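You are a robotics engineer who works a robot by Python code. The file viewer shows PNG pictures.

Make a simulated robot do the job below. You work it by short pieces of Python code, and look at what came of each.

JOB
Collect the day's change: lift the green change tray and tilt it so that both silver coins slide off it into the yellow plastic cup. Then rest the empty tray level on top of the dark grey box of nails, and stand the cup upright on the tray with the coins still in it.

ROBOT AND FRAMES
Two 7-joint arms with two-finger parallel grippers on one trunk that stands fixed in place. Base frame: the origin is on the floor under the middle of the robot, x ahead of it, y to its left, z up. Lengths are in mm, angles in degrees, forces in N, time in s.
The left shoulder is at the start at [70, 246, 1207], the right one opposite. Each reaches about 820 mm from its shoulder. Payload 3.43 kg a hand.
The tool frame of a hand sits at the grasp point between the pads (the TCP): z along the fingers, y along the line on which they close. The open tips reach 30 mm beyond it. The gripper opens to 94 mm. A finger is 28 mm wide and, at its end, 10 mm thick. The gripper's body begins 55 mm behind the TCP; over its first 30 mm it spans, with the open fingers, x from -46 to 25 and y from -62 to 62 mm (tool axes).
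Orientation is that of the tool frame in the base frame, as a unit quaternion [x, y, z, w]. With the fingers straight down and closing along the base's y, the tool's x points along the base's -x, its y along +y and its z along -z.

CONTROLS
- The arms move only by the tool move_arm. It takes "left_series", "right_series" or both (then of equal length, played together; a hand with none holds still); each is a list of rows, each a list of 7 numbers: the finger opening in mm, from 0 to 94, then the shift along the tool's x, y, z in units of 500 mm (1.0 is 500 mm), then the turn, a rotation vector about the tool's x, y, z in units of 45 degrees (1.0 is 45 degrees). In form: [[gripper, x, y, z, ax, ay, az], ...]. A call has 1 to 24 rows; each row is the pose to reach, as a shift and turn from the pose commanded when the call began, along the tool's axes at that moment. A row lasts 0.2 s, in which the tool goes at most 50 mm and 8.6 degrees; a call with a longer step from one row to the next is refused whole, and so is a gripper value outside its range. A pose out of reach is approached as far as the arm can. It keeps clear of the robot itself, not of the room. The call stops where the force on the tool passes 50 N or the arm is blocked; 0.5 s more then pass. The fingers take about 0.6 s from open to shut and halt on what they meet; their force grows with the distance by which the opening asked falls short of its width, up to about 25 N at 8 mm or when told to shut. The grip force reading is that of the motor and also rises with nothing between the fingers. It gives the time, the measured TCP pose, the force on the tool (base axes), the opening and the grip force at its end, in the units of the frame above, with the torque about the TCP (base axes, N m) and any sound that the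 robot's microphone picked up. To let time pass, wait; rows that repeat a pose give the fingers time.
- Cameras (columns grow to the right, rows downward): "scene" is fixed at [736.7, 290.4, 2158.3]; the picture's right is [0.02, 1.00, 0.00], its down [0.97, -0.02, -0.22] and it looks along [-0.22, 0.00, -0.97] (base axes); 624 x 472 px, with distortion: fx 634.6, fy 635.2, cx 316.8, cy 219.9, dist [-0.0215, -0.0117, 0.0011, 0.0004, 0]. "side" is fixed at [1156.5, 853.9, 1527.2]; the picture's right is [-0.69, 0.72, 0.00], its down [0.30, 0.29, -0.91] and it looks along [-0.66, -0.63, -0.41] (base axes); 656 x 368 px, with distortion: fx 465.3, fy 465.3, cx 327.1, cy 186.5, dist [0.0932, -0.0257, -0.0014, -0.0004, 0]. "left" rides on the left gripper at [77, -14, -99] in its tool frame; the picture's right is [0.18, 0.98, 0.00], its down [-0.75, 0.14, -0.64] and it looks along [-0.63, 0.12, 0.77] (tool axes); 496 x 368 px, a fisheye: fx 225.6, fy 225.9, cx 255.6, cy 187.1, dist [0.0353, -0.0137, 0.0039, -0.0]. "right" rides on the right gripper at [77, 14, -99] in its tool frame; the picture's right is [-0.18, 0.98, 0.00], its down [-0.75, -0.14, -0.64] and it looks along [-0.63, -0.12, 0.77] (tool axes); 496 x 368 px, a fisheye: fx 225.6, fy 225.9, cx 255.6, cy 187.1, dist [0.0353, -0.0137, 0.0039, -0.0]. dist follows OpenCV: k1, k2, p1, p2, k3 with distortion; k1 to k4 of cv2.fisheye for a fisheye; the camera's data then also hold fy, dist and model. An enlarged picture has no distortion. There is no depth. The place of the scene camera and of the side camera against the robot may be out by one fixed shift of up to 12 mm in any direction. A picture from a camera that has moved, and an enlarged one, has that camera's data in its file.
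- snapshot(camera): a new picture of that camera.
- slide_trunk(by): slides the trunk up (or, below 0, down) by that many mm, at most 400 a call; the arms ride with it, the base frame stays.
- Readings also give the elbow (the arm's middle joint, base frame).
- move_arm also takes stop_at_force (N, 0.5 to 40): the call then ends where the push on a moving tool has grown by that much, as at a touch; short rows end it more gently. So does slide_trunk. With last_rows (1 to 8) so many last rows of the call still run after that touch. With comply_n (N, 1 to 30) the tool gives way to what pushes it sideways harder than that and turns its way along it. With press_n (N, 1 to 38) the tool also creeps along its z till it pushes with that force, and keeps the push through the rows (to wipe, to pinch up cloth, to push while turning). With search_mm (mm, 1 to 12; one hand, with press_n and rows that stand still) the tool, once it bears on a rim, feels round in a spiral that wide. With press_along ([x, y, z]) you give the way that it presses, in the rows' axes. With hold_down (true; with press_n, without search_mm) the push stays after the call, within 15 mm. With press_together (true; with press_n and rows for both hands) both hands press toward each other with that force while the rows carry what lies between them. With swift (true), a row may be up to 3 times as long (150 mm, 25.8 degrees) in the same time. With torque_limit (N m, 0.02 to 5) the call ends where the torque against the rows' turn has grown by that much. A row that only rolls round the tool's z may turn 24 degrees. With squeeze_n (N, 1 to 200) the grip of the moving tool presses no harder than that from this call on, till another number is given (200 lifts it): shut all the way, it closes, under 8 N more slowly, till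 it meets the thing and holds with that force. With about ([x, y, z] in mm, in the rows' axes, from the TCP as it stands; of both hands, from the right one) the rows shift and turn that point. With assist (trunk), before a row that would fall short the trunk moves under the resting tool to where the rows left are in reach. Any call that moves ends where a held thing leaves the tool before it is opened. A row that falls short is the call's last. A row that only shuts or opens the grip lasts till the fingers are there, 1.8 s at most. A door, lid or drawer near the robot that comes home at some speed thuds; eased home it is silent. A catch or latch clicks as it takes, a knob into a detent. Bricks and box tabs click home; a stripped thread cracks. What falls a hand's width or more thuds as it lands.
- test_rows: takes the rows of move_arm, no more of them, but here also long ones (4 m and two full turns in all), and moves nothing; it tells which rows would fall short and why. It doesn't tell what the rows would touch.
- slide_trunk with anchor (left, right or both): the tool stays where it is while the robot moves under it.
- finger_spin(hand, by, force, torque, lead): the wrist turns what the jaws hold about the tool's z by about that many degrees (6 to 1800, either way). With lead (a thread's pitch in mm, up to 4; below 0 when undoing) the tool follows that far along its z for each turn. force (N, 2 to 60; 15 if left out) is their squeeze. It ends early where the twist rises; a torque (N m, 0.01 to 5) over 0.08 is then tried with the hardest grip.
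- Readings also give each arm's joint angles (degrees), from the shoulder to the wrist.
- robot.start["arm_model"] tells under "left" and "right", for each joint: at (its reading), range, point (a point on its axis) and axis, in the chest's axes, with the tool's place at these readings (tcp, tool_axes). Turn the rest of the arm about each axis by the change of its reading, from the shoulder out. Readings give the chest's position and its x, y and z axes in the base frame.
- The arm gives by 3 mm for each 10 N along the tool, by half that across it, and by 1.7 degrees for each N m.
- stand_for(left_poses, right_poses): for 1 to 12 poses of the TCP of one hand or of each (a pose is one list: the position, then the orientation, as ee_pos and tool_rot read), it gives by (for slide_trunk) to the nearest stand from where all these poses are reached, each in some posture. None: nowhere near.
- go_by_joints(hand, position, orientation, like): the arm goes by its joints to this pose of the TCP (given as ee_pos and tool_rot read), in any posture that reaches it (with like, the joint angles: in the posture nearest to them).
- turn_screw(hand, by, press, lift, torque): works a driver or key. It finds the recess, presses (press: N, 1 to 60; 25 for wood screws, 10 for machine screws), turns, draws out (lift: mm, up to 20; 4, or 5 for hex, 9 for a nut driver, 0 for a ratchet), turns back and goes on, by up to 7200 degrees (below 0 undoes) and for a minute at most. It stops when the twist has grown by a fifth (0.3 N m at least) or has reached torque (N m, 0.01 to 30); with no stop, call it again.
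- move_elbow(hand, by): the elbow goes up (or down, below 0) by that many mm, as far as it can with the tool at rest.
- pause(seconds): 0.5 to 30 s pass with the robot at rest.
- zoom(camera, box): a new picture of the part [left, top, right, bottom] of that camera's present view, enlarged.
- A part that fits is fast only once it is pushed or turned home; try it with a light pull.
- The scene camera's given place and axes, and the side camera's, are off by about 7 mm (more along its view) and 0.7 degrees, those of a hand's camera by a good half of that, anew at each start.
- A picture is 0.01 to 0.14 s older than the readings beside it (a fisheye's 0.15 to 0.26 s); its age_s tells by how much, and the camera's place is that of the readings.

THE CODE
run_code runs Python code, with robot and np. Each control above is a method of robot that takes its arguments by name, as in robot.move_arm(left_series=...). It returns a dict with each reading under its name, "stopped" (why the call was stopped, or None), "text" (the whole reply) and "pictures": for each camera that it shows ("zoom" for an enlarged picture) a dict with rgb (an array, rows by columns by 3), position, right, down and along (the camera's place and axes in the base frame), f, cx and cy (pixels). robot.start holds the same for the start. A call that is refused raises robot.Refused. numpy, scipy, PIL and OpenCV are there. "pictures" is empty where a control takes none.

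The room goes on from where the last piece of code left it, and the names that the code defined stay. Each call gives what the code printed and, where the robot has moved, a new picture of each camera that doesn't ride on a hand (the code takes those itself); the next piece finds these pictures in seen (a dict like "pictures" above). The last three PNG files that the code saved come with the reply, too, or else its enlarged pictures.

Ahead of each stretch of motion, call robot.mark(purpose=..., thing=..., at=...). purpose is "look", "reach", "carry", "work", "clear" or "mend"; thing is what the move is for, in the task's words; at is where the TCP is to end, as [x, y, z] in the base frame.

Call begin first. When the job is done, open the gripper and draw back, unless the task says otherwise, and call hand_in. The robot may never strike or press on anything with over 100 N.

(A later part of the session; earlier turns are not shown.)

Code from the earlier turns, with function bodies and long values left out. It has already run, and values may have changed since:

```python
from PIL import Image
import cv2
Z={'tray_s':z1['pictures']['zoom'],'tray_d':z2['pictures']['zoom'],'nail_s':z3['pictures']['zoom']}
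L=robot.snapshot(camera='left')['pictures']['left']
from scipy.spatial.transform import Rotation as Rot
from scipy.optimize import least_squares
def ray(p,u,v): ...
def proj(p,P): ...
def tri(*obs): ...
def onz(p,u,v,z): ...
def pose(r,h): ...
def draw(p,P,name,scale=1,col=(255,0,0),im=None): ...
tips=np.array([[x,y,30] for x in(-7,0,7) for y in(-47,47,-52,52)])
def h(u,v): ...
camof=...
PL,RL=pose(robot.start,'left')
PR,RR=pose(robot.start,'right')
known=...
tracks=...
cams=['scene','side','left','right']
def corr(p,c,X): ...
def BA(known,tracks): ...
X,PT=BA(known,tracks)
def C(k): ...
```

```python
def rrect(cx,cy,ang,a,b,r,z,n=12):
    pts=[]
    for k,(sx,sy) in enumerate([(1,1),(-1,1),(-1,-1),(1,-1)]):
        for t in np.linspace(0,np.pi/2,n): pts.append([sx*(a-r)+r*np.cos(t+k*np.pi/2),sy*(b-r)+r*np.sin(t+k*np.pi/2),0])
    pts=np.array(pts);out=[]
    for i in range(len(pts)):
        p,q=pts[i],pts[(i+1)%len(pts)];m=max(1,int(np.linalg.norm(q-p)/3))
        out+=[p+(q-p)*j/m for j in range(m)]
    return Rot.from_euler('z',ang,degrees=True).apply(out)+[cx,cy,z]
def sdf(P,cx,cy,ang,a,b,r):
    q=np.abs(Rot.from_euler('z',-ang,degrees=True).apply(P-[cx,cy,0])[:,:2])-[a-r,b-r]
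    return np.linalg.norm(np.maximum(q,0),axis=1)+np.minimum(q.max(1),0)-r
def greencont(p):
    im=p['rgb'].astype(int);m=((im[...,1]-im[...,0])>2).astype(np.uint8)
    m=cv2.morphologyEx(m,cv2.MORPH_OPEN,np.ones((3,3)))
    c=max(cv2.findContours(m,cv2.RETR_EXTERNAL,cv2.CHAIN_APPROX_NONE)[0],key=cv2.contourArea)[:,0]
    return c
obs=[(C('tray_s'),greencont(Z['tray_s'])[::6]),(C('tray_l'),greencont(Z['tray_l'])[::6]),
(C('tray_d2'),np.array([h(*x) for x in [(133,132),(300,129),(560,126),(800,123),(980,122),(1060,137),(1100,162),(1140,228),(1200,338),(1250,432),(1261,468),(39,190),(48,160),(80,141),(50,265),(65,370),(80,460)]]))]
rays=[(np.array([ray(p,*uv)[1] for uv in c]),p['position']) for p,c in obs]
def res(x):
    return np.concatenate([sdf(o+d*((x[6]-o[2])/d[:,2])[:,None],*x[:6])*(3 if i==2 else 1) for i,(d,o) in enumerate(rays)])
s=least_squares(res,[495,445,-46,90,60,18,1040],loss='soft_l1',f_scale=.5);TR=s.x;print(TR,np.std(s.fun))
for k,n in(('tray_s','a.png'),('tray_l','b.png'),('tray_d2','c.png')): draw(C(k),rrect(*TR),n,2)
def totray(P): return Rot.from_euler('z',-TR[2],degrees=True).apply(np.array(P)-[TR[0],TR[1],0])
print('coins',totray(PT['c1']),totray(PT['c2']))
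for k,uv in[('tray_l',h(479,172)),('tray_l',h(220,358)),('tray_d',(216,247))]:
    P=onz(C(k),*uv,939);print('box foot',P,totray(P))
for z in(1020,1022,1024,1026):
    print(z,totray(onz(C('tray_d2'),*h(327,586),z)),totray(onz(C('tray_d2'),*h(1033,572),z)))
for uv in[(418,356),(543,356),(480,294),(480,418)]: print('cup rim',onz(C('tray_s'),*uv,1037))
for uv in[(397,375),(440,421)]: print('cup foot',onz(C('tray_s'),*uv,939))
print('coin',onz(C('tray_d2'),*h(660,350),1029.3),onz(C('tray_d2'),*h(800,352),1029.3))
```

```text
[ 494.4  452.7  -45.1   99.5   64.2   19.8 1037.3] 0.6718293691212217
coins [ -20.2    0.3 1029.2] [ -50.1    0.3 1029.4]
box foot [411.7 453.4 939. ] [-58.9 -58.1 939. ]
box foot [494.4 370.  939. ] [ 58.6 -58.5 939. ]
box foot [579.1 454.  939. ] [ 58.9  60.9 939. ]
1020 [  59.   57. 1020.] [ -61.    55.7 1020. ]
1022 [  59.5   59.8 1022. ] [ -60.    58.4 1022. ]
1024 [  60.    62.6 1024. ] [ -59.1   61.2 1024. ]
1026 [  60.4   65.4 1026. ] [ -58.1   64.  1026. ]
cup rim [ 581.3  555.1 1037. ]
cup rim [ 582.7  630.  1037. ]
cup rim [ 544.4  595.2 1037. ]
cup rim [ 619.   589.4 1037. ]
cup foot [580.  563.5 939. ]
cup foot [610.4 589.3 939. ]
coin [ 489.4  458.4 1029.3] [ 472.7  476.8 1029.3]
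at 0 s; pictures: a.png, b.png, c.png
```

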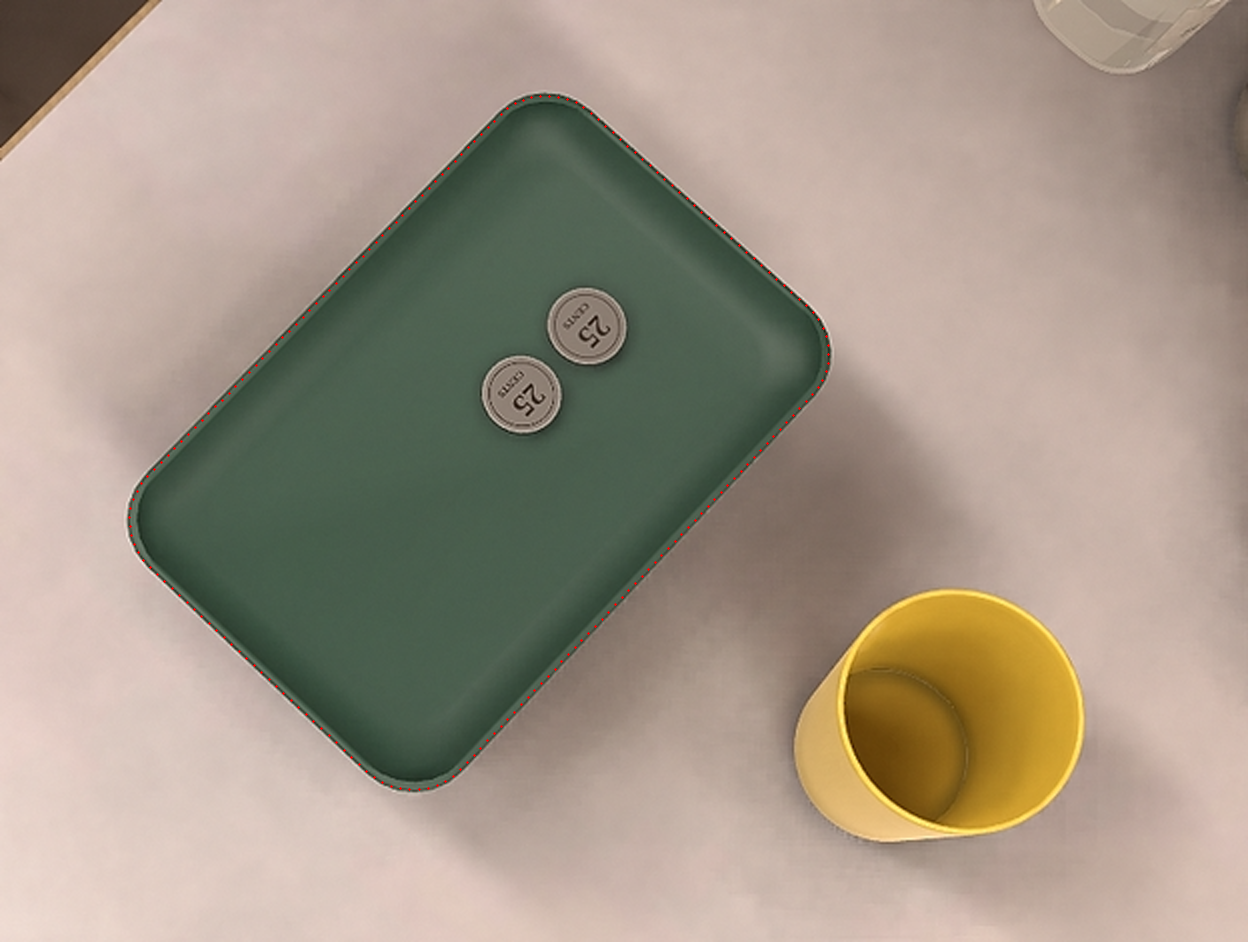

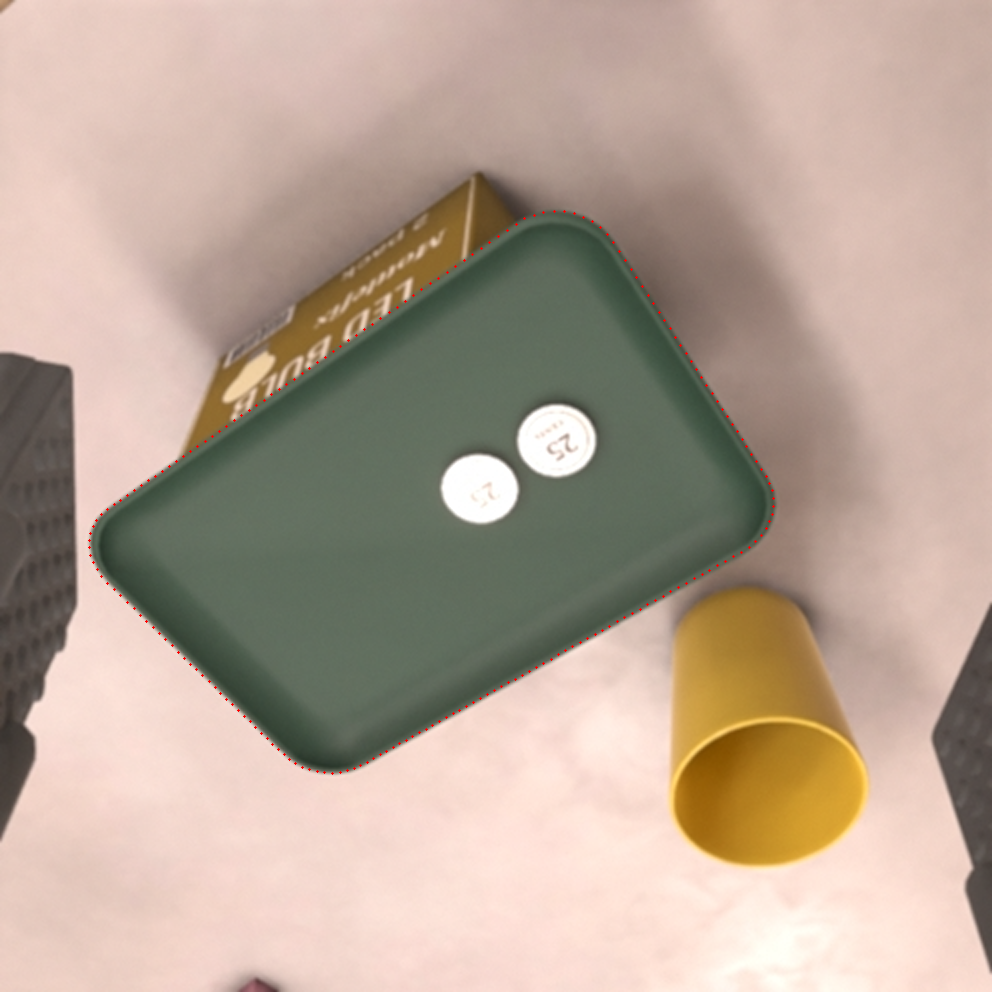

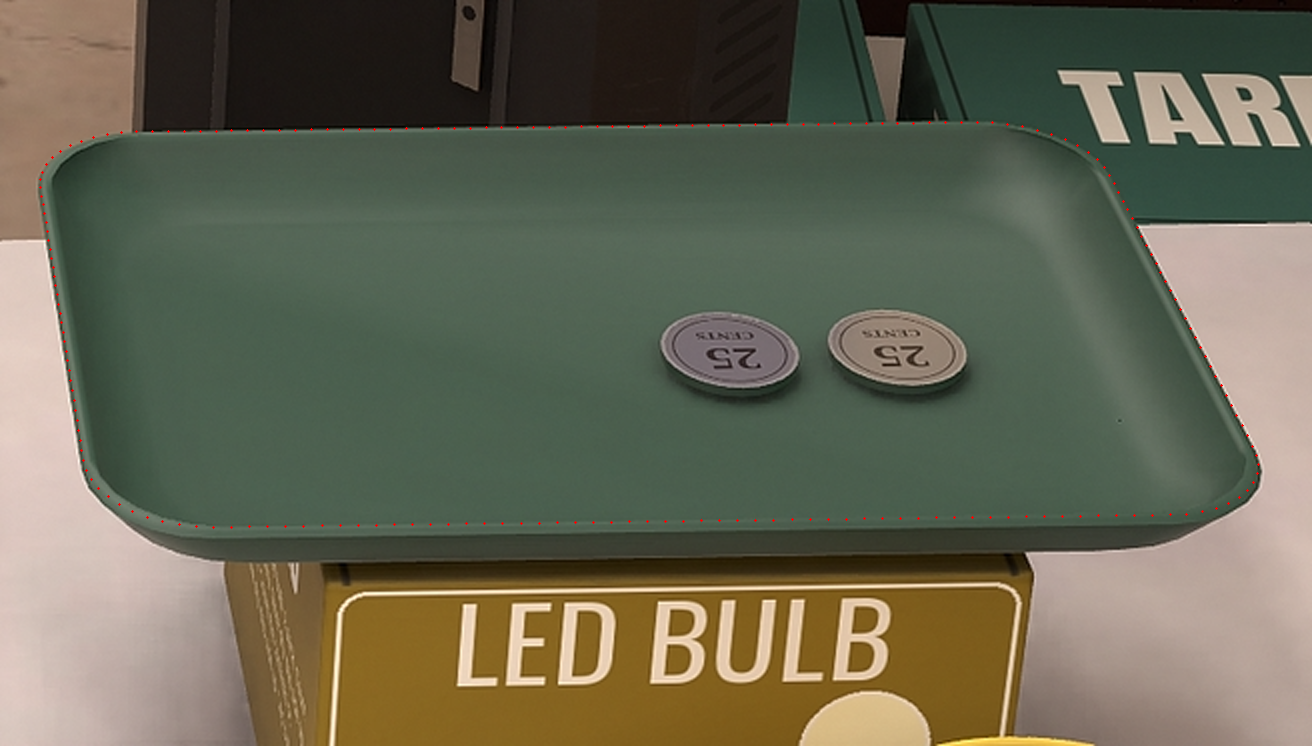

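```python
Z['ob_s']=robot.zoom(camera='scene',box=[420,40,624,330])['pictures']['zoom'];camof['ob_s']='scene'
Z['ob_l']=robot.zoom(camera='left',box=[320,40,496,220])['pictures']['zoom'];camof['ob_l']='left'
Z['ob_d']=robot.zoom(camera='side',box=[420,110,656,368])['pictures']['zoom'];camof['ob_d']='side'
Z['L0']=L;camof['L0']='left'
for k,n in(('ob_s','a.png'),('ob_l','b.png'),('ob_d','c.png')):
    Image.fromarray(cv2.resize(Z[k]['rgb'],None,fx=2,fy=2,interpolation=cv2.INTER_CUBIC)).save(n)
```

```text
at 0 s; pictures: a.png, b.png, c.png
```

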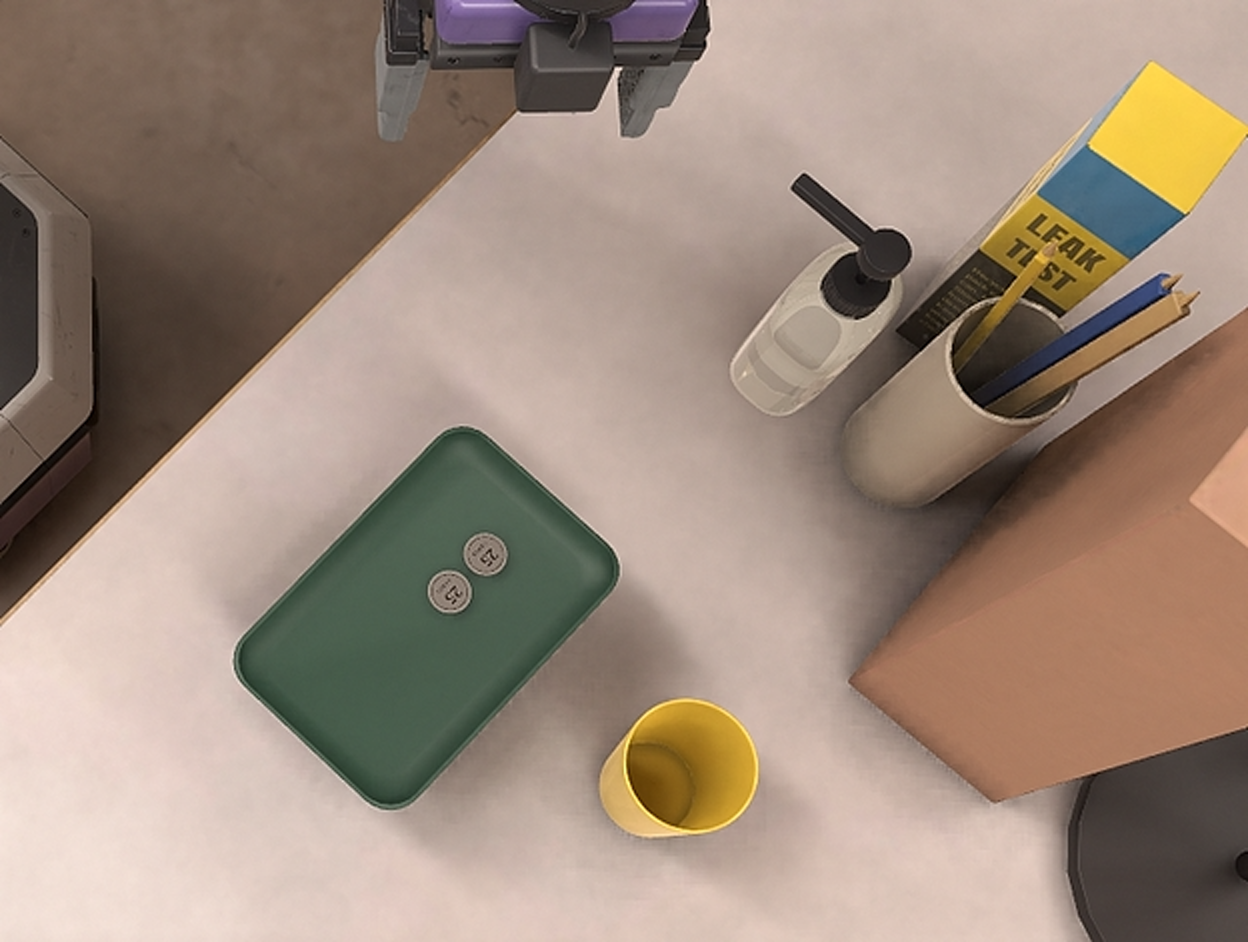

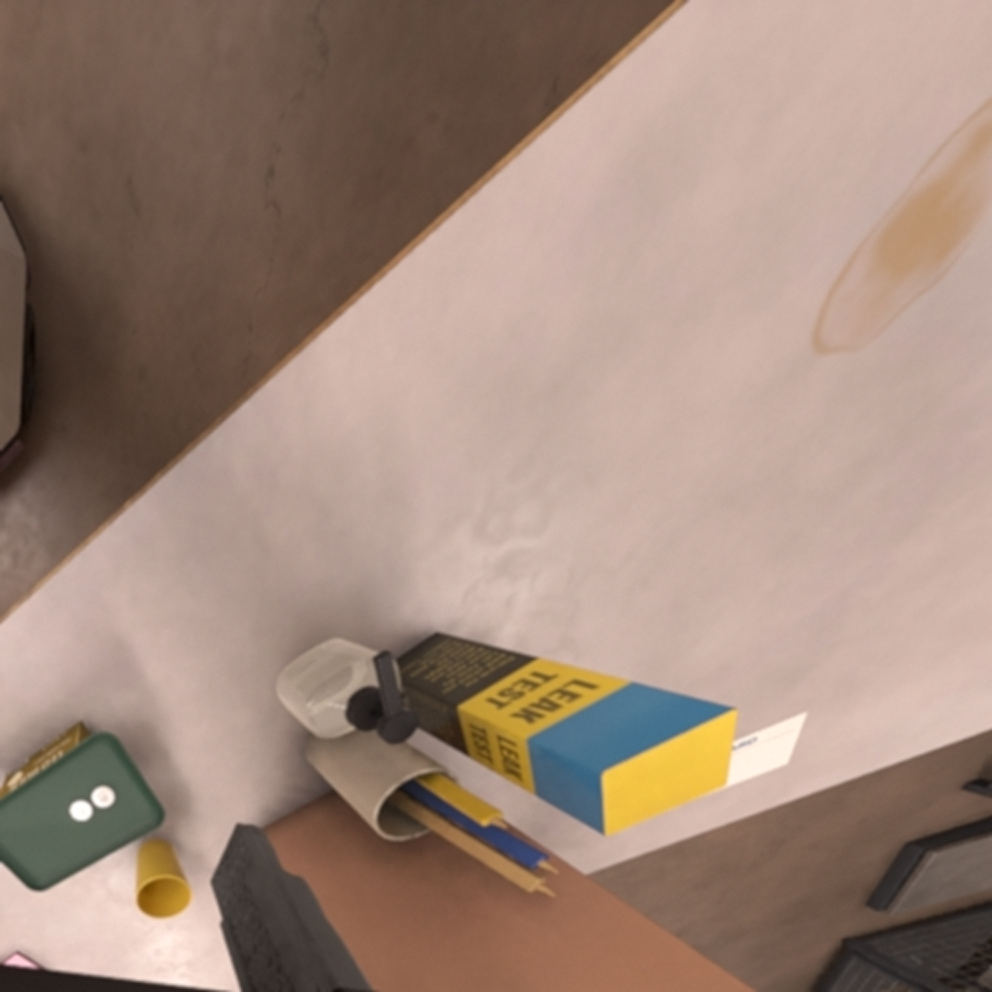

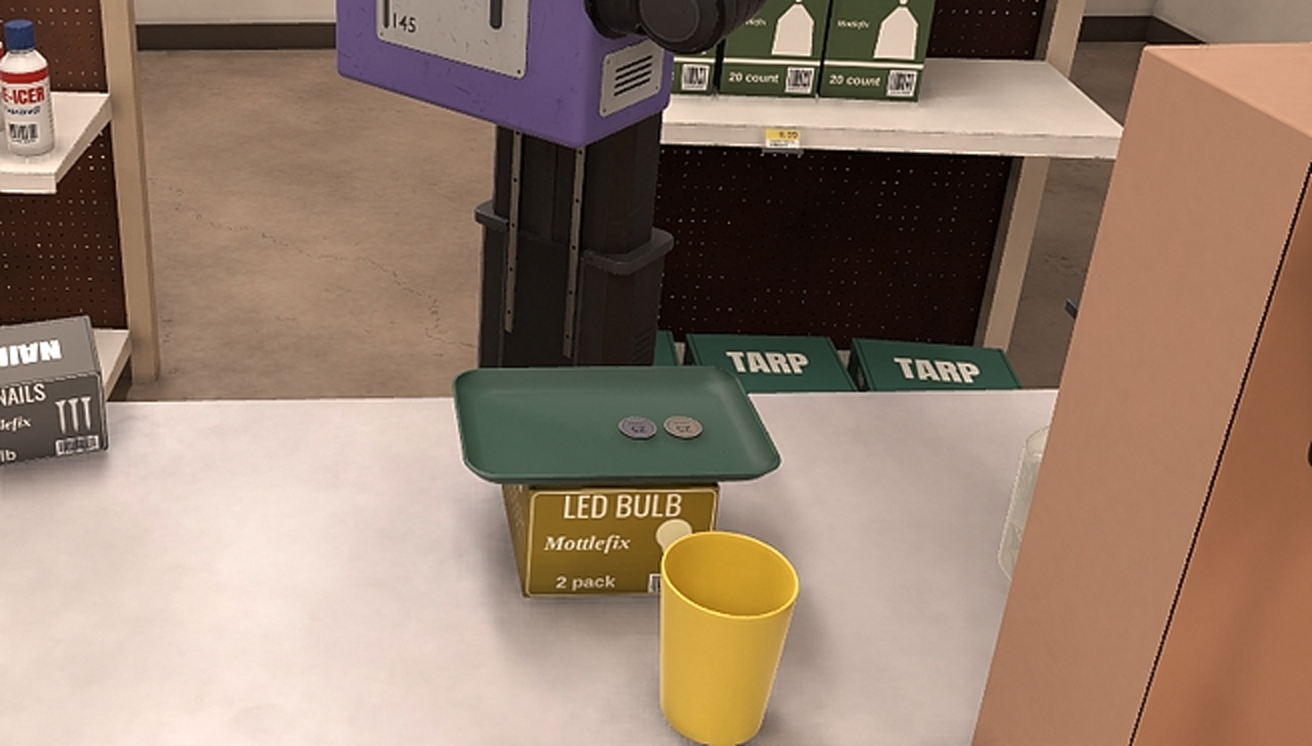

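```python
os_,ol,od=C('ob_s'),C('ob_l'),C('ob_d')
print('pump',tri((os_,*h(886,250)),(ol,*h(399,725))),'nozzle',tri((os_,*h(800,181)),(ol,*h(383,653))))
print('leak',tri((os_,*h(1087,145)),(ol,*h(602,771))))
print('pen',tri((os_,*h(1056,241)),(ol,*h(513,827))))
print('brown top',tri((os_,*h(1190,500)),(od,*h(1143,46))))
for uv in[(849,682),(997,802),(1045,447),(1068,860)]: print(onz(os_,*h(*uv),939))
print('edge',onz(os_,*h(0,620),939),onz(os_,*h(515,110),939))
AM=robot.start['arm_model']
def fk(q,hand='left',chest=np.array([-0.7,.5,1206.3])):
    m=AM[hand];Rm=np.eye(3);t=np.zeros(3);pts=[];ax=[]
    for i in range(7):
        p=np.array(m['point'][i]);a=np.array(m['axis'][i]);a=a/np.linalg.norm(a)
        pts.append(Rm@p+t+chest);ax.append(Rm@a)
        r=Rot.from_rotvec(a*np.radians(q[i]-m['at'][i])).as_matrix()
        t=t+Rm@(p-r@p);Rm=Rm@r
    return Rm@np.array(m['tcp'])+t+chest,Rot.from_matrix(Rm@np.array(m['tool_axes']).T),np.array(pts),np.array(ax)
def ik(P,Rr,q0,hand='left',chest=np.array([-0.7,.5,1206.3]),w=0.02):
    rg=np.array(AM[hand]['range']);q0=np.clip(q0,rg[:,0]+.1,rg[:,1]-.1)
    def f(q):
        p,r,_,_=fk(q,hand,chest);return np.r_[p-P,np.degrees((r*Rr.inv()).as_rotvec())*3,w*(q-q0)]
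    def J(q):
        p,r,pts,ax=fk(q,hand,chest);return np.vstack([np.cross(ax,p-pts).T*np.pi/180,ax.T*3,w*np.eye(7)])
    s=least_squares(f,q0,jac=J,bounds=(rg[:,0],rg[:,1]),max_nfev=60)
    return s.x,np.linalg.norm(s.fun[:6])
def Rz(a): return Rot.from_euler('z',a,degrees=True)
def toolR(yaw,pitch,side):
    # side=+1: tool x to the left, -1: to the right (closing in the vertical plane); 0: tool x down/back, closing level
    z=np.array([np.cos(np.radians(pitch)),0,-np.sin(np.radians(pitch))])
    if side==0: y=np.array([0,1.,0]);x=np.cross(y,z)
    elif side==2: y=np.array([0,-1.,0]);x=np.cross(y,z)
    else: x=np.array([0,side,0.]);y=np.cross(z,x)
    return Rz(yaw)*Rot.from_matrix(np.c_[x,y,z])
q0=np.array(robot.start['left_joint angles'])
def follow(ways,q,hand='left',n=8,show=True,chest=np.array([-0.7,.5,1206.3])):
    P,Rr,_,_=fk(q,hand,chest)
    for P1,R1 in ways:
        rv=(Rr.inv()*R1).as_rotvec();em=0
        for s in np.linspace(0,1,n+1)[1:]:
            q,e=ik(P+(np.array(P1)-P)*s,Rr*Rot.from_rotvec(rv*s),q,hand,chest);em=max(em,e)
        pts=fk(q,hand,chest)[2]
        if show: print(np.array(P1),'err',round(em,1),round(e,1),'q',np.round(q),'elb',np.round(pts[3]),'wr',np.round(pts[5]))
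        P,Rr=np.array(P1,float),R1
    return q
Rx=lambda a:Rot.from_euler('x',a,degrees=True)
for side in(1,-1):
    print(side)
    G=toolR(0,28,side)
    follow([([340,478,1070],G),([390,478,1038],G),([450,470,1110],G),([500,540,1115],Rz(10)*Rx(-80)*G),([480,430,1110],G),([585,50,1030],Rz(15)*G),([530,40,1060],Rz(15)*G),([520,540,1130],toolR(40,50,0)),([582,593,1015],toolR(40,50,0)),([600,400,1160],toolR(10,50,0)),([690,52,1090],toolR(-15,50,0))],q0)
```

```text
pump (array([ 314.7,  698.7, 1112.5]), [0.7, 0.7]) nozzle (array([ 272.1,  657.3, 1109.1]), [0.4, 0.4])
leak (array([ 298.9,  767.7, 1206.5]), [0.4, 0.4])
pen (array([ 345.8,  750.4, 1201.2]), [1.4, 1.4])
brown top (array([ 521. ,  717.1, 1352.7]), [0.2, 0.2])
[519.4 717.3 939. ]
[592.9 798.  939. ]
[374.9 852.  939. ]
[627.8 836.  939. ]
edge [472.1 208.8 939. ] [144.2 538.8 939. ]
1
[ 340  478 1070] err 30.9 30.9 q [ 118.  -10.  -75.  140.  164. -126. -172.] elb [ 329.  224. 1336.] wr [ 187.  491. 1191.]
[ 390  478 1038] err 38.6 38.6 q [ 115.  -13.  -68.  133.  164. -114. -172.] elb [ 336.  208. 1317.] wr [ 243.  494. 1167.]
[ 450  470 1110] err 34.8 8.7 q [ 121.  -22.  -69.  131.  164. -105. -172.] elb [ 314.  165. 1340.] wr [ 287.  473. 1209.]
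[ 500  540 1115] err 0.0 0.0 q [ 137.   23.  -50.  103.  151. -110. -116.] elb [ 259.  382. 1381.] wr [ 320.  597. 1130.]
[ 480  430 1110] err 20.8 20.8 q [ 124.  -23.  -62.  129.  164. -102. -172.] elb [ 306.  158. 1351.] wr [ 314.  458. 1200.]
[ 585   50 1030] err 62.6 0.0 q [ 138.  -20.   27.  103.   53.   56. -140.] elb [ 266.  133. 1388.] wr [ 423.    7. 1119.]
[ 530   40 1060] err 0.0 0.0 q [ 148.  -19.   35.  113.   56.   61. -141.] elb [ 230.  136. 1422.] wr [ 368.   -3. 1149.]
[ 520  540 1130] err 0.0 0.0 q [ 170.   32.  -19.  106.   95.   33. -121.] elb [ 139.  406. 1440.] wr [ 426.  461. 1275.]
[ 582  593 1015] err 0.0 0.0 q [ 141.   39.  -10.   85.   90.   23. -113.] elb [ 231.  433. 1360.] wr [ 488.  514. 1161.]
[ 600  400 1160] err 0.0 0.0 q [ 163.   38.    5.  101.  102.   37. -149.] elb [ 166.  423. 1417.] wr [ 480.  379. 1306.]
[ 690   52 1090] err 0.0 0.0 q [ 127.    5.   35.   76.  107.   33. -145.] elb [ 314.  256. 1364.] wr [ 572.   84. 1236.]
-1
[ 340  478 1070] err 0.0 0.0 q [170.  17. -64. 143. 123. -68. -52.] elb [ 129.  357. 1469.] wr [ 172.  478. 1159.]
[ 390  478 1038] err 0.0 0.0 q [163.  24. -53. 137. 133. -64. -59.] elb [ 159.  388. 1444.] wr [ 222.  478. 1127.]
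[ 450  470 1110] err 0.0 0.0 q [168.  13. -45. 132. 128. -51. -46.] elb [ 147.  332. 1474.] wr [ 282.  470. 1199.]
[ 500  540 1115] err 0.0 0.0 q [170.  49. -44. 103. 105. -69.  41.] elb [ 120.  479. 1374.] wr [ 320.  597. 1130.]
[ 480  430 1110] err 0.0 0.0 q [161.   3. -38. 133. 140. -55. -42.] elb [ 185.  280. 1471.] wr [ 312.  430. 1199.]
[ 585   50 1030] err 84.3 84.3 q [149. -23.  12. 105. 164.  -3. -39.] elb [ 229.  128. 1418.] wr [ 466.   89. 1184.]
[ 530   40 1060] err 85.6 85.5 q [164. -23.  19. 117. 164.  -0. -36.] elb [ 170.  125. 1451.] wr [ 409.   77. 1220.]
[ 520  540 1130] err 0.1 0.0 q [156.   4. -34. 106.  18. -14.   2.] elb [ 209.  284. 1459.] wr [ 426.  461. 1276.]
[ 582  593 1015] err 0.0 0.0 q [133.  18. -28.  85.  16.  -7.  -1.] elb [ 285.  350. 1371.] wr [ 488.  514. 1161.]
[ 600  400 1160] err 0.0 0.0 q [160.   9. -15. 101.  11. -20.  -9.] elb [ 194.  301. 1464.] wr [ 480.  379. 1306.]
[ 690   52 1090] err 0.0 0.0 q [136. -17.   8.  76.  17. -21.   1.] elb [ 281.  157. 1385.] wr [ 572.   84. 1236.]
at 0 s; pictures: none, as the robot has not moved
```

```python
last=robot.start
def rows_for(poses,base=None,hand='left'):
    P0,R0=base if base else pose(last,hand)
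    return [[float(g)]+list(map(float,R0.inv().apply(np.array(P,float)-P0)/500))+list(map(float,np.degrees((R0.inv()*Rr).as_rotvec())/45)) for g,P,Rr in poses]
def test(ways,hand='left'):
    r=robot.test_rows(**{hand+'_series':rows_for([(50,P,Rr) for P,Rr in ways],hand=hand)});print(r['text']);return r
G=toolR(0,23,-1)
for yaw in(15,0,-15,-30,-50,-75):
    Pp=np.array([690.6,51.7,1020])+Rz(yaw).apply([395-494.4,478-452.7,0])
    ways=[([340,478,1060],G),([393,478,1034],G),([450,470,1110],G),([500,540,1115],Rz(10)*Rx(-80)*G),([480,430,1110],G),(Pp+[0,0,50],Rz(yaw)*G),(Pp,Rz(yaw)*G),(Pp+(Rz(yaw)*G).apply([0,0,-55]),Rz(yaw)*G)]
    print('yaw',yaw);r=test(ways);
    q=follow(ways[:5],q0,show=False);follow(ways[5:],q)
print({k:v for k,v in r.items() if k!='text'})
```

```text
yaw 15
left hand would fall short: row 6, 7, 8 (row 6: joint 5 at its end (1 is at the shoulder); short by 323.0 mm and 15.0 degrees; another posture of the arm reaches the last pose; with assist the robot looks for a place from which the rows are in reach)
[ 588.    50.4 1070. ] err 87.7 87.7 q [155. -23.  12. 107. 164.  -4. -39.] elb [ 206.  128. 1434.] wr [ 459.   90. 1216.]
[ 588.    50.4 1020. ] err 96.9 96.9 q [147. -23.  10. 105. 164.  -8. -38.] elb [ 237.  129. 1412.] wr [ 469.   97. 1171.]
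[ 539.1   37.3 1041.5] err 101.0 101.0 q [159. -23.  17. 115. 164.  -6. -36.] elb [ 190.  126. 1442.] wr [ 421.   85. 1202.]
yaw 0
left hand would fall short: row 6, 7, 8 (row 6: joint 5 at its end (1 is at the shoulder); short by 294.0 mm and 0.0 degrees; another posture of the arm reaches the last pose; with assist the robot looks for a place from which the rows are in reach)
[ 591.2   77.  1070. ] err 56.6 56.6 q [154. -23.   8. 112. 164. -21. -42.] elb [ 213.  130. 1431.] wr [ 449.  126. 1193.]
[ 591.2   77.  1020. ] err 66.3 66.3 q [145. -23.   6. 110. 164. -26. -41.] elb [ 244.  131. 1408.] wr [ 459.  133. 1149.]
[ 540.6   77.  1041.5] err 69.4 69.4 q [157. -23.  11. 121. 164. -26. -39.] elb [ 199.  129. 1439.] wr [ 409.  134. 1177.]
yaw -15
left hand would fall short: row 6, 7, 8 (row 6: joint 5 at its end (1 is at the shoulder); short by 231.0 mm and 10.0 degrees; another posture of the arm reaches the last pose; with assist the robot looks for a place from which the rows are in reach)
[ 601.1  101.9 1070. ] err 24.8 24.8 q [149. -23.   2. 114. 164. -40. -42.] elb [ 231.  133. 1420.] wr [ 449.  165. 1167.]
[ 601.1  101.9 1020. ] err 34.6 34.6 q [141. -23.  -0. 111. 164. -44. -41.] elb [ 261.  134. 1394.] wr [ 458.  172. 1124.]
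[ 552.2  115.  1041.5] err 36.1 36.1 q [151. -23.   2. 123. 164. -47. -40.] elb [ 225.  133. 1424.] wr [ 409.  186. 1149.]
yaw -30
every row is in reach
[ 617.2  123.3 1070. ] err 0.0 0.0 q [142. -12.  -1. 111. 157. -52. -48.] elb [ 265.  187. 1413.] wr [ 466.  211. 1144.]
[ 617.2  123.3 1020. ] err 0.0 0.0 q [134. -12.  -1. 109. 163. -57. -52.] elb [ 294.  187. 1382.] wr [ 466.  211. 1094.]
[ 573.3  148.6 1041.5] err 0.0 0.0 q [142. -10.  -2. 120. 162. -62. -52.] elb [ 269.  200. 1413.] wr [ 422.  236. 1116.]
yaw -50
every row is in reach
[ 646.1  144.1 1070. ] err 0.0 0.0 q [133.  -3.  -8.  94. 125. -64. -29.] elb [ 301.  234. 1382.] wr [ 534.  278. 1144.]
[ 646.1  144.1 1020. ] err 0.0 0.0 q [126.  -2.  -7.  92. 129. -65. -34.] elb [ 321.  239. 1351.] wr [ 534.  278. 1094.]
[ 613.5  182.9 1041.5] err 0.0 0.0 q [132.   1. -10. 100. 126. -70. -35.] elb [ 303.  258. 1380.] wr [ 501.  317. 1116.]
yaw -75
every row is in reach
[ 689.3  154.3 1070. ] err 0.0 0.0 q [113.   4.  -9.  54. 106. -90.  -1.] elb [ 347.  269. 1291.] wr [ 644.  323. 1144.]
[ 689.3  154.3 1020. ] err 0.0 0.0 q [106.   4.  -9.  50. 107. -89.  -5.] elb [ 355.  271. 1257.] wr [ 644.  323. 1094.]
[ 676.2  203.2 1041.5] err 0.0 0.0 q [110.   9. -10.  54. 106. -93.  -4.] elb [ 347.  295. 1278.] wr [ 631.  372. 1116.]
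{'stopped': None, 'every row is in reach': '', 'pictures': {}}
at 0 s; pictures: scene, side
```

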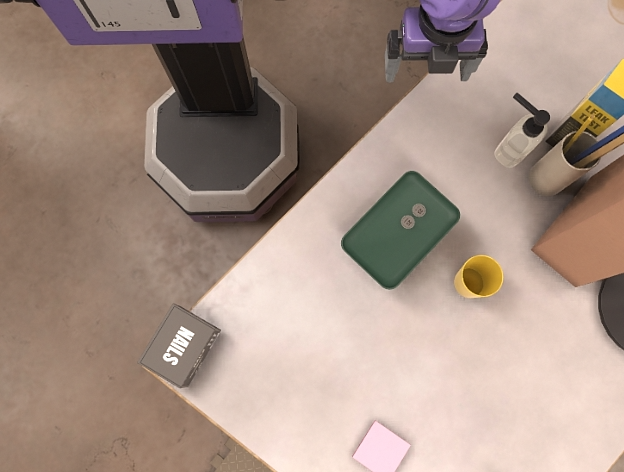

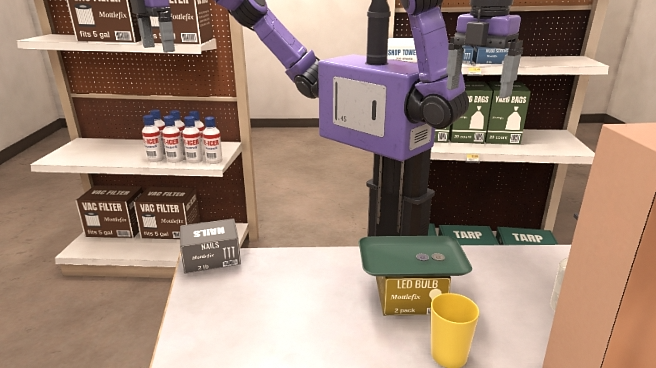

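```python
from scipy.spatial.transform import Slerp
def ease(n,a=.25):
    t=(np.arange(n)+.5)/n;v=np.minimum(1,np.minimum(t/a,(1-t)/a));v=np.sin(v*np.pi/2);return np.cumsum(v)/v.sum()
def bez(pts,s):
    p=np.array(pts,float)
    while len(p)>1: p=p[:-1]*(1-s)+p[1:]*s
    return p[0]
def slerp(R0,R1,s): return R0*Rot.from_rotvec((R0.inv()*R1).as_rotvec()*s)
def steps(poses,hand='left'):
    P,Rr=pose(last,hand);d=[];a=[]
    for g,p,r in poses: d.append(np.linalg.norm(p-P));a.append(np.degrees((Rr.inv()*r).magnitude()));P,Rr=p,r
    return round(max(d),1),round(max(a),1)
def go(poses,hand='left',**kw):
    global last
    last=robot.move_arm(**{hand+'_series':rows_for(poses,hand=hand)},**kw)
    print('\n'.join(l for l in last['text'].split('\n') if not l.startswith('right_') and not l.startswith('chest axes')))
    P,Rr=pose(last,hand);print('off',P-poses[-1][1],np.degrees((Rr*poses[-1][2].inv()).as_rotvec()))
    return last
def check(poses,hand='left'):
    t=robot.test_rows(**{hand+'_series':rows_for(poses,hand=hand)})['text'];print(steps(poses,hand),t);return 'every row' in t
G=toolR(0,23,-1);PG=np.array([392.2,477.8,1033.]);PRE=PG+G.apply([0,0,-52])
P0,R0=pose(last,'left');n=20
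sp=ease(n);sr=np.r_[ease(17,.2),1,1,1]
poses=[(94-(94-42)*b,bez([P0,[365,470,1200],PRE+[-6,0,50],PRE],a),slerp(R0,G,b)) for a,b in zip(sp,sr)]
if check(poses):
    robot.mark(purpose='reach',thing='green change tray',at=[float(x) for x in PG])
    go(poses)
    Z['L1']=robot.snapshot(camera='left')['pictures']['left'];camof['L1']='left'
    draw(C('L1'),rrect(*TR),'a.png',2)
```

```text
(np.float64(24.3), np.float64(7.4)) every row is in reach
t: 4.5
left_ee_pos: [342.9, 476.9, 1054.4]
left_tool_rot: [0.591, -0.59, 0.389, -0.389]
left_wrist_force: [0.8, 0.7, 0.1]
left_ft_torque: [0.0, -0.01, 0.01]
left_width: 41.7
left_finger_force: 0.0
left_joint angles: [154.4, 17.9, -61.6, 141.9, 140.1, -89.7, -47.1]
left_elbow: [196.1, 359.0, 1440.8]
left joints allow a turn about the tool's z of: [140.0, -230.0]
trunk travel left (down, up): [-787.0, 53.0]
chest position: [-0.6, 0.4, 1206.5]
off [-1.4 -0.9  1.1] [-0.   0.2  0.1]
at 4 s; pictures: scene, side, a.png
```

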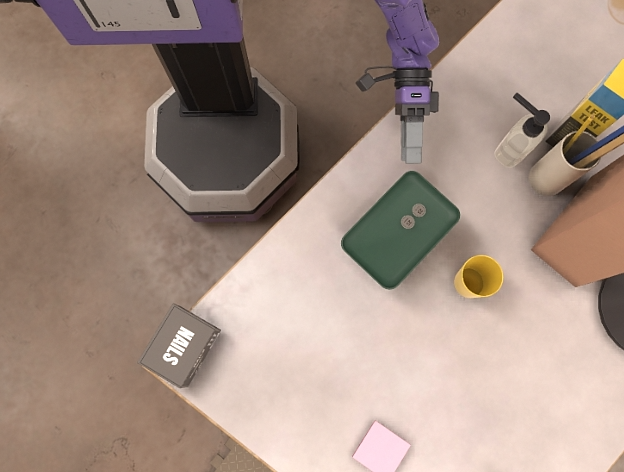

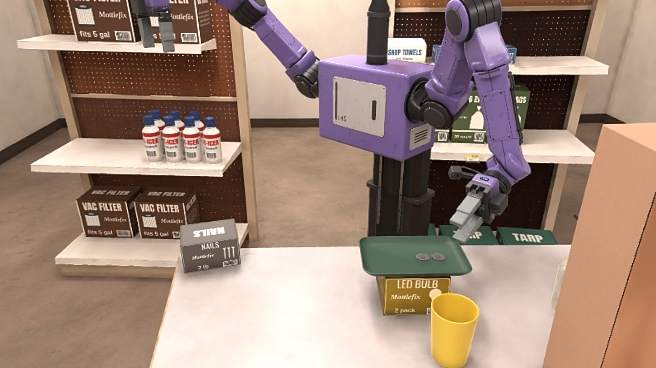

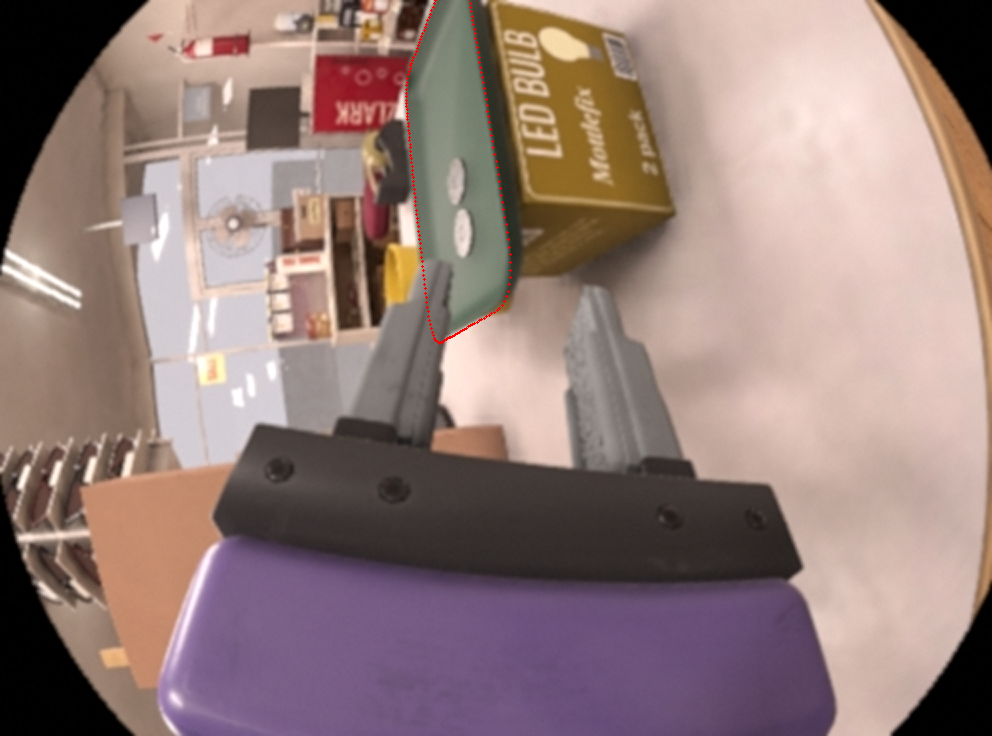

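```python
Z['c_l']=robot.zoom(camera='left',box=[215,85,310,175])['pictures']['zoom'];camof['c_l']='left'
Z['c_s']=robot.zoom(camera='scene',box=[365,125,465,205])['pictures']['zoom'];camof['c_s']='scene'
Z['c_d']=robot.zoom(camera='side',box=[405,200,515,265])['pictures']['zoom'];camof['c_d']='side'
def tipP(r=None):
    r=r or last;P,Rr=pose(r,'left');w=r['left_width']/2
    return P+Rr.apply([[x,y,30] for x in np.linspace(-14,14,5) for y in(-w,w)])
def fromtray(P): return Rz(TR[2]).apply(P)+[TR[0],TR[1],0]
bot=rrect(TR[0],TR[1],TR[2],TR[3]-13,TR[4]-13,7,1023)
for k,n in(('c_l','a.png'),('c_s','b.png'),('c_d','c.png')):
    im=draw(C(k),np.vstack([rrect(*TR),tipP()]),n,2)
    if k=='c_l':
        draw(C(k),bot,n,2,(0,255,255),im);draw(C(k),fromtray([[-59.5,-59.5,z] for z in(1022.5,1012.5,1002.5)]+[[-59.5,59.5,1022.5]]),n,2,(255,255,255),im)
        Image.fromarray(np.rot90(im,-1)).save(n)
```

```text
at 4 s; pictures: a.png, b.png, c.png
```

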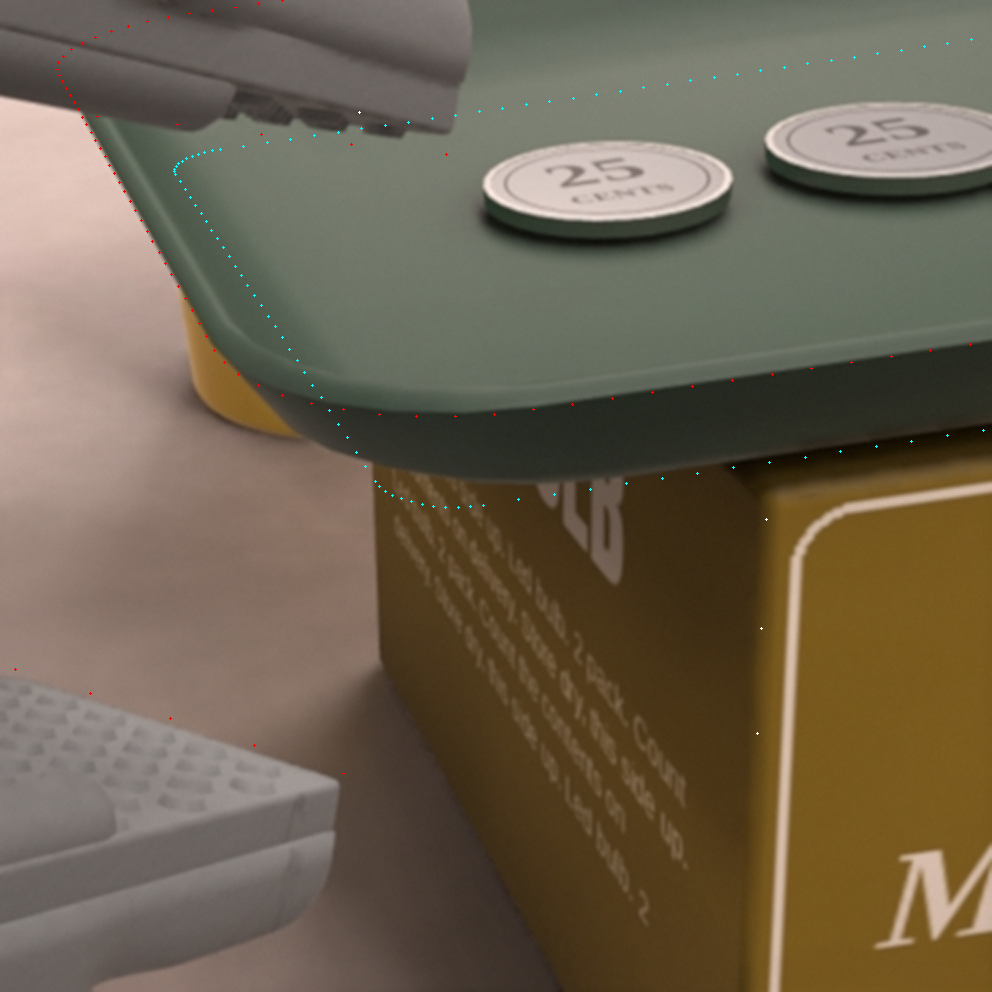

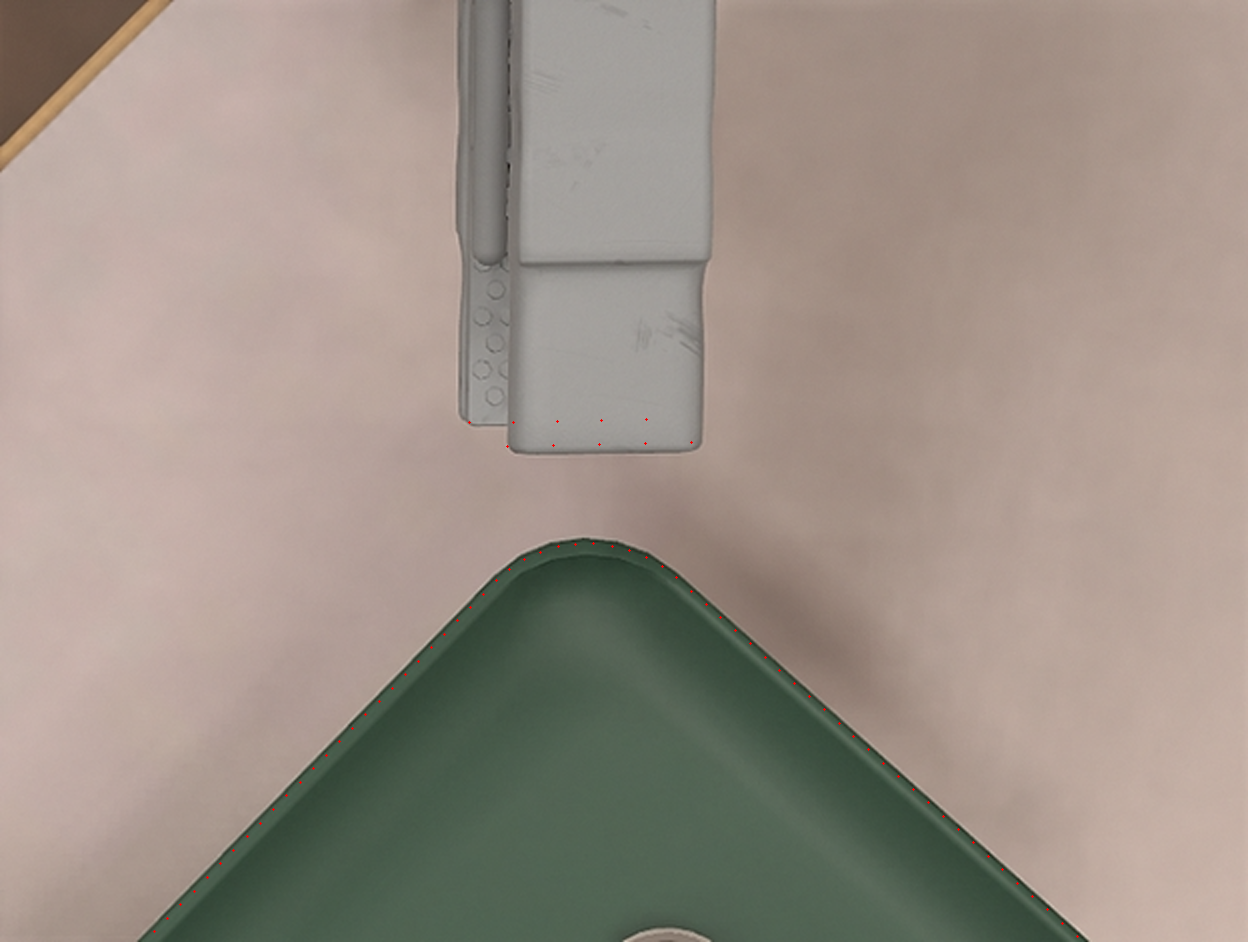

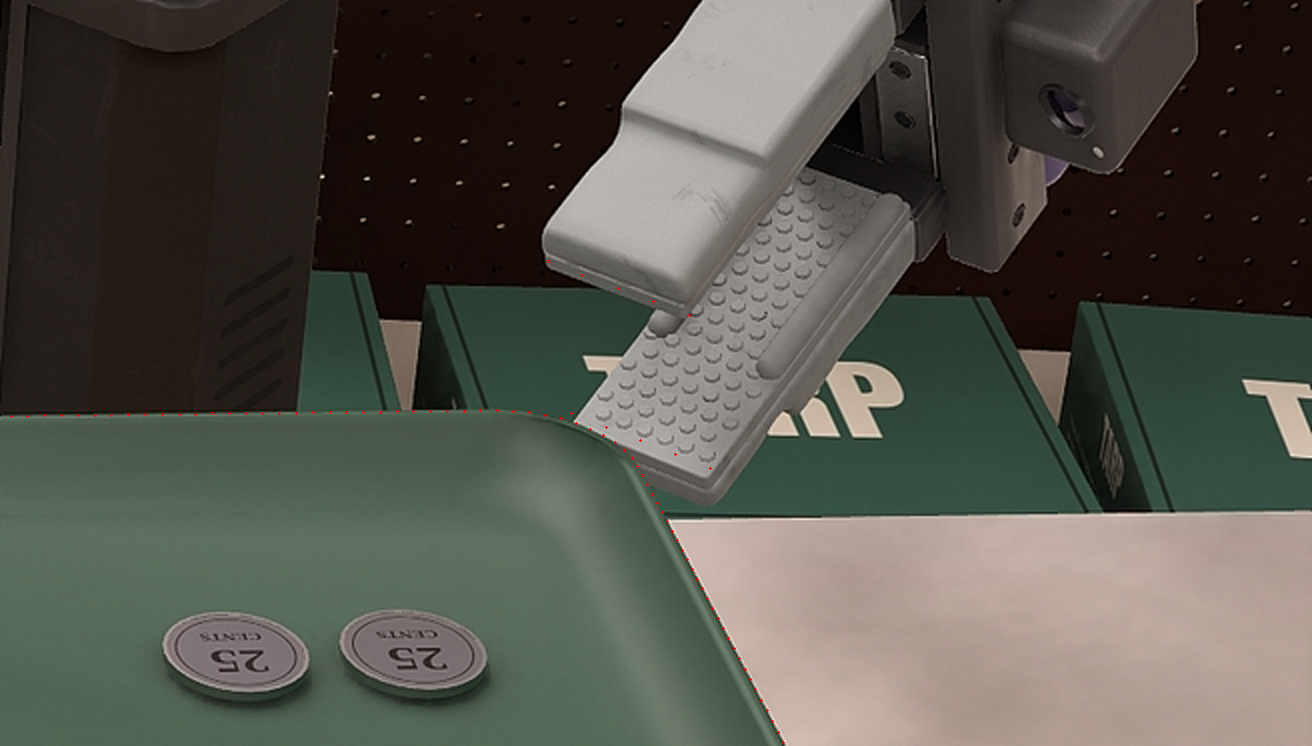

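```python
G=toolR(0,21.5,-1);PG=np.array([391.4,477.8,1034.4])
P0,R0=pose(last,'left')
poses=[(42-14*a,P0+(PG-P0)*a,slerp(R0,G,a)) for a in ease(6,.4)]
robot.mark(purpose='reach',thing='green change tray',at=[float(x) for x in PG])
go(poses)
Z['c_l']=robot.zoom(camera='left',box=[205,95,305,195])['pictures']['zoom']
Z['c_s']=robot.zoom(camera='scene',box=[365,135,465,215])['pictures']['zoom']
Z['c_d']=robot.zoom(camera='side',box=[405,200,515,265])['pictures']['zoom']
for k,n in(('c_l','a.png'),('c_s','b.png'),('c_d','c.png')):
    im=draw(C(k),np.vstack([rrect(*TR),tipP()]),n,2)
    if k=='c_l': Image.fromarray(np.rot90(im,-1)).save(n)
```

```text
t: 6.1
left_ee_pos: [393.2, 477.9, 1033.5]
left_tool_rot: [-0.584, 0.586, -0.398, 0.397]
left_wrist_force: [-0.3, -0.6, 0.4]
left_ft_torque: [0.02, -0.02, -0.04]
left_width: 28.8
left_finger_force: 0.0
left_joint angles: [150.3, 21.9, -51.1, 135.9, 147.0, -85.5, -50.9]
left_elbow: [215.8, 373.8, 1424.4]
left joints allow a turn about the tool's z of: [140.0, -240.0]
trunk travel left (down, up): [-787.0, 53.0]
chest position: [0.2, 0.4, 1206.5]
off [ 1.8  0.1 -0.9] [ 0.   0.1 -0.2]
at 6 s; pictures: scene, side, a.png, b.png, c.png
```

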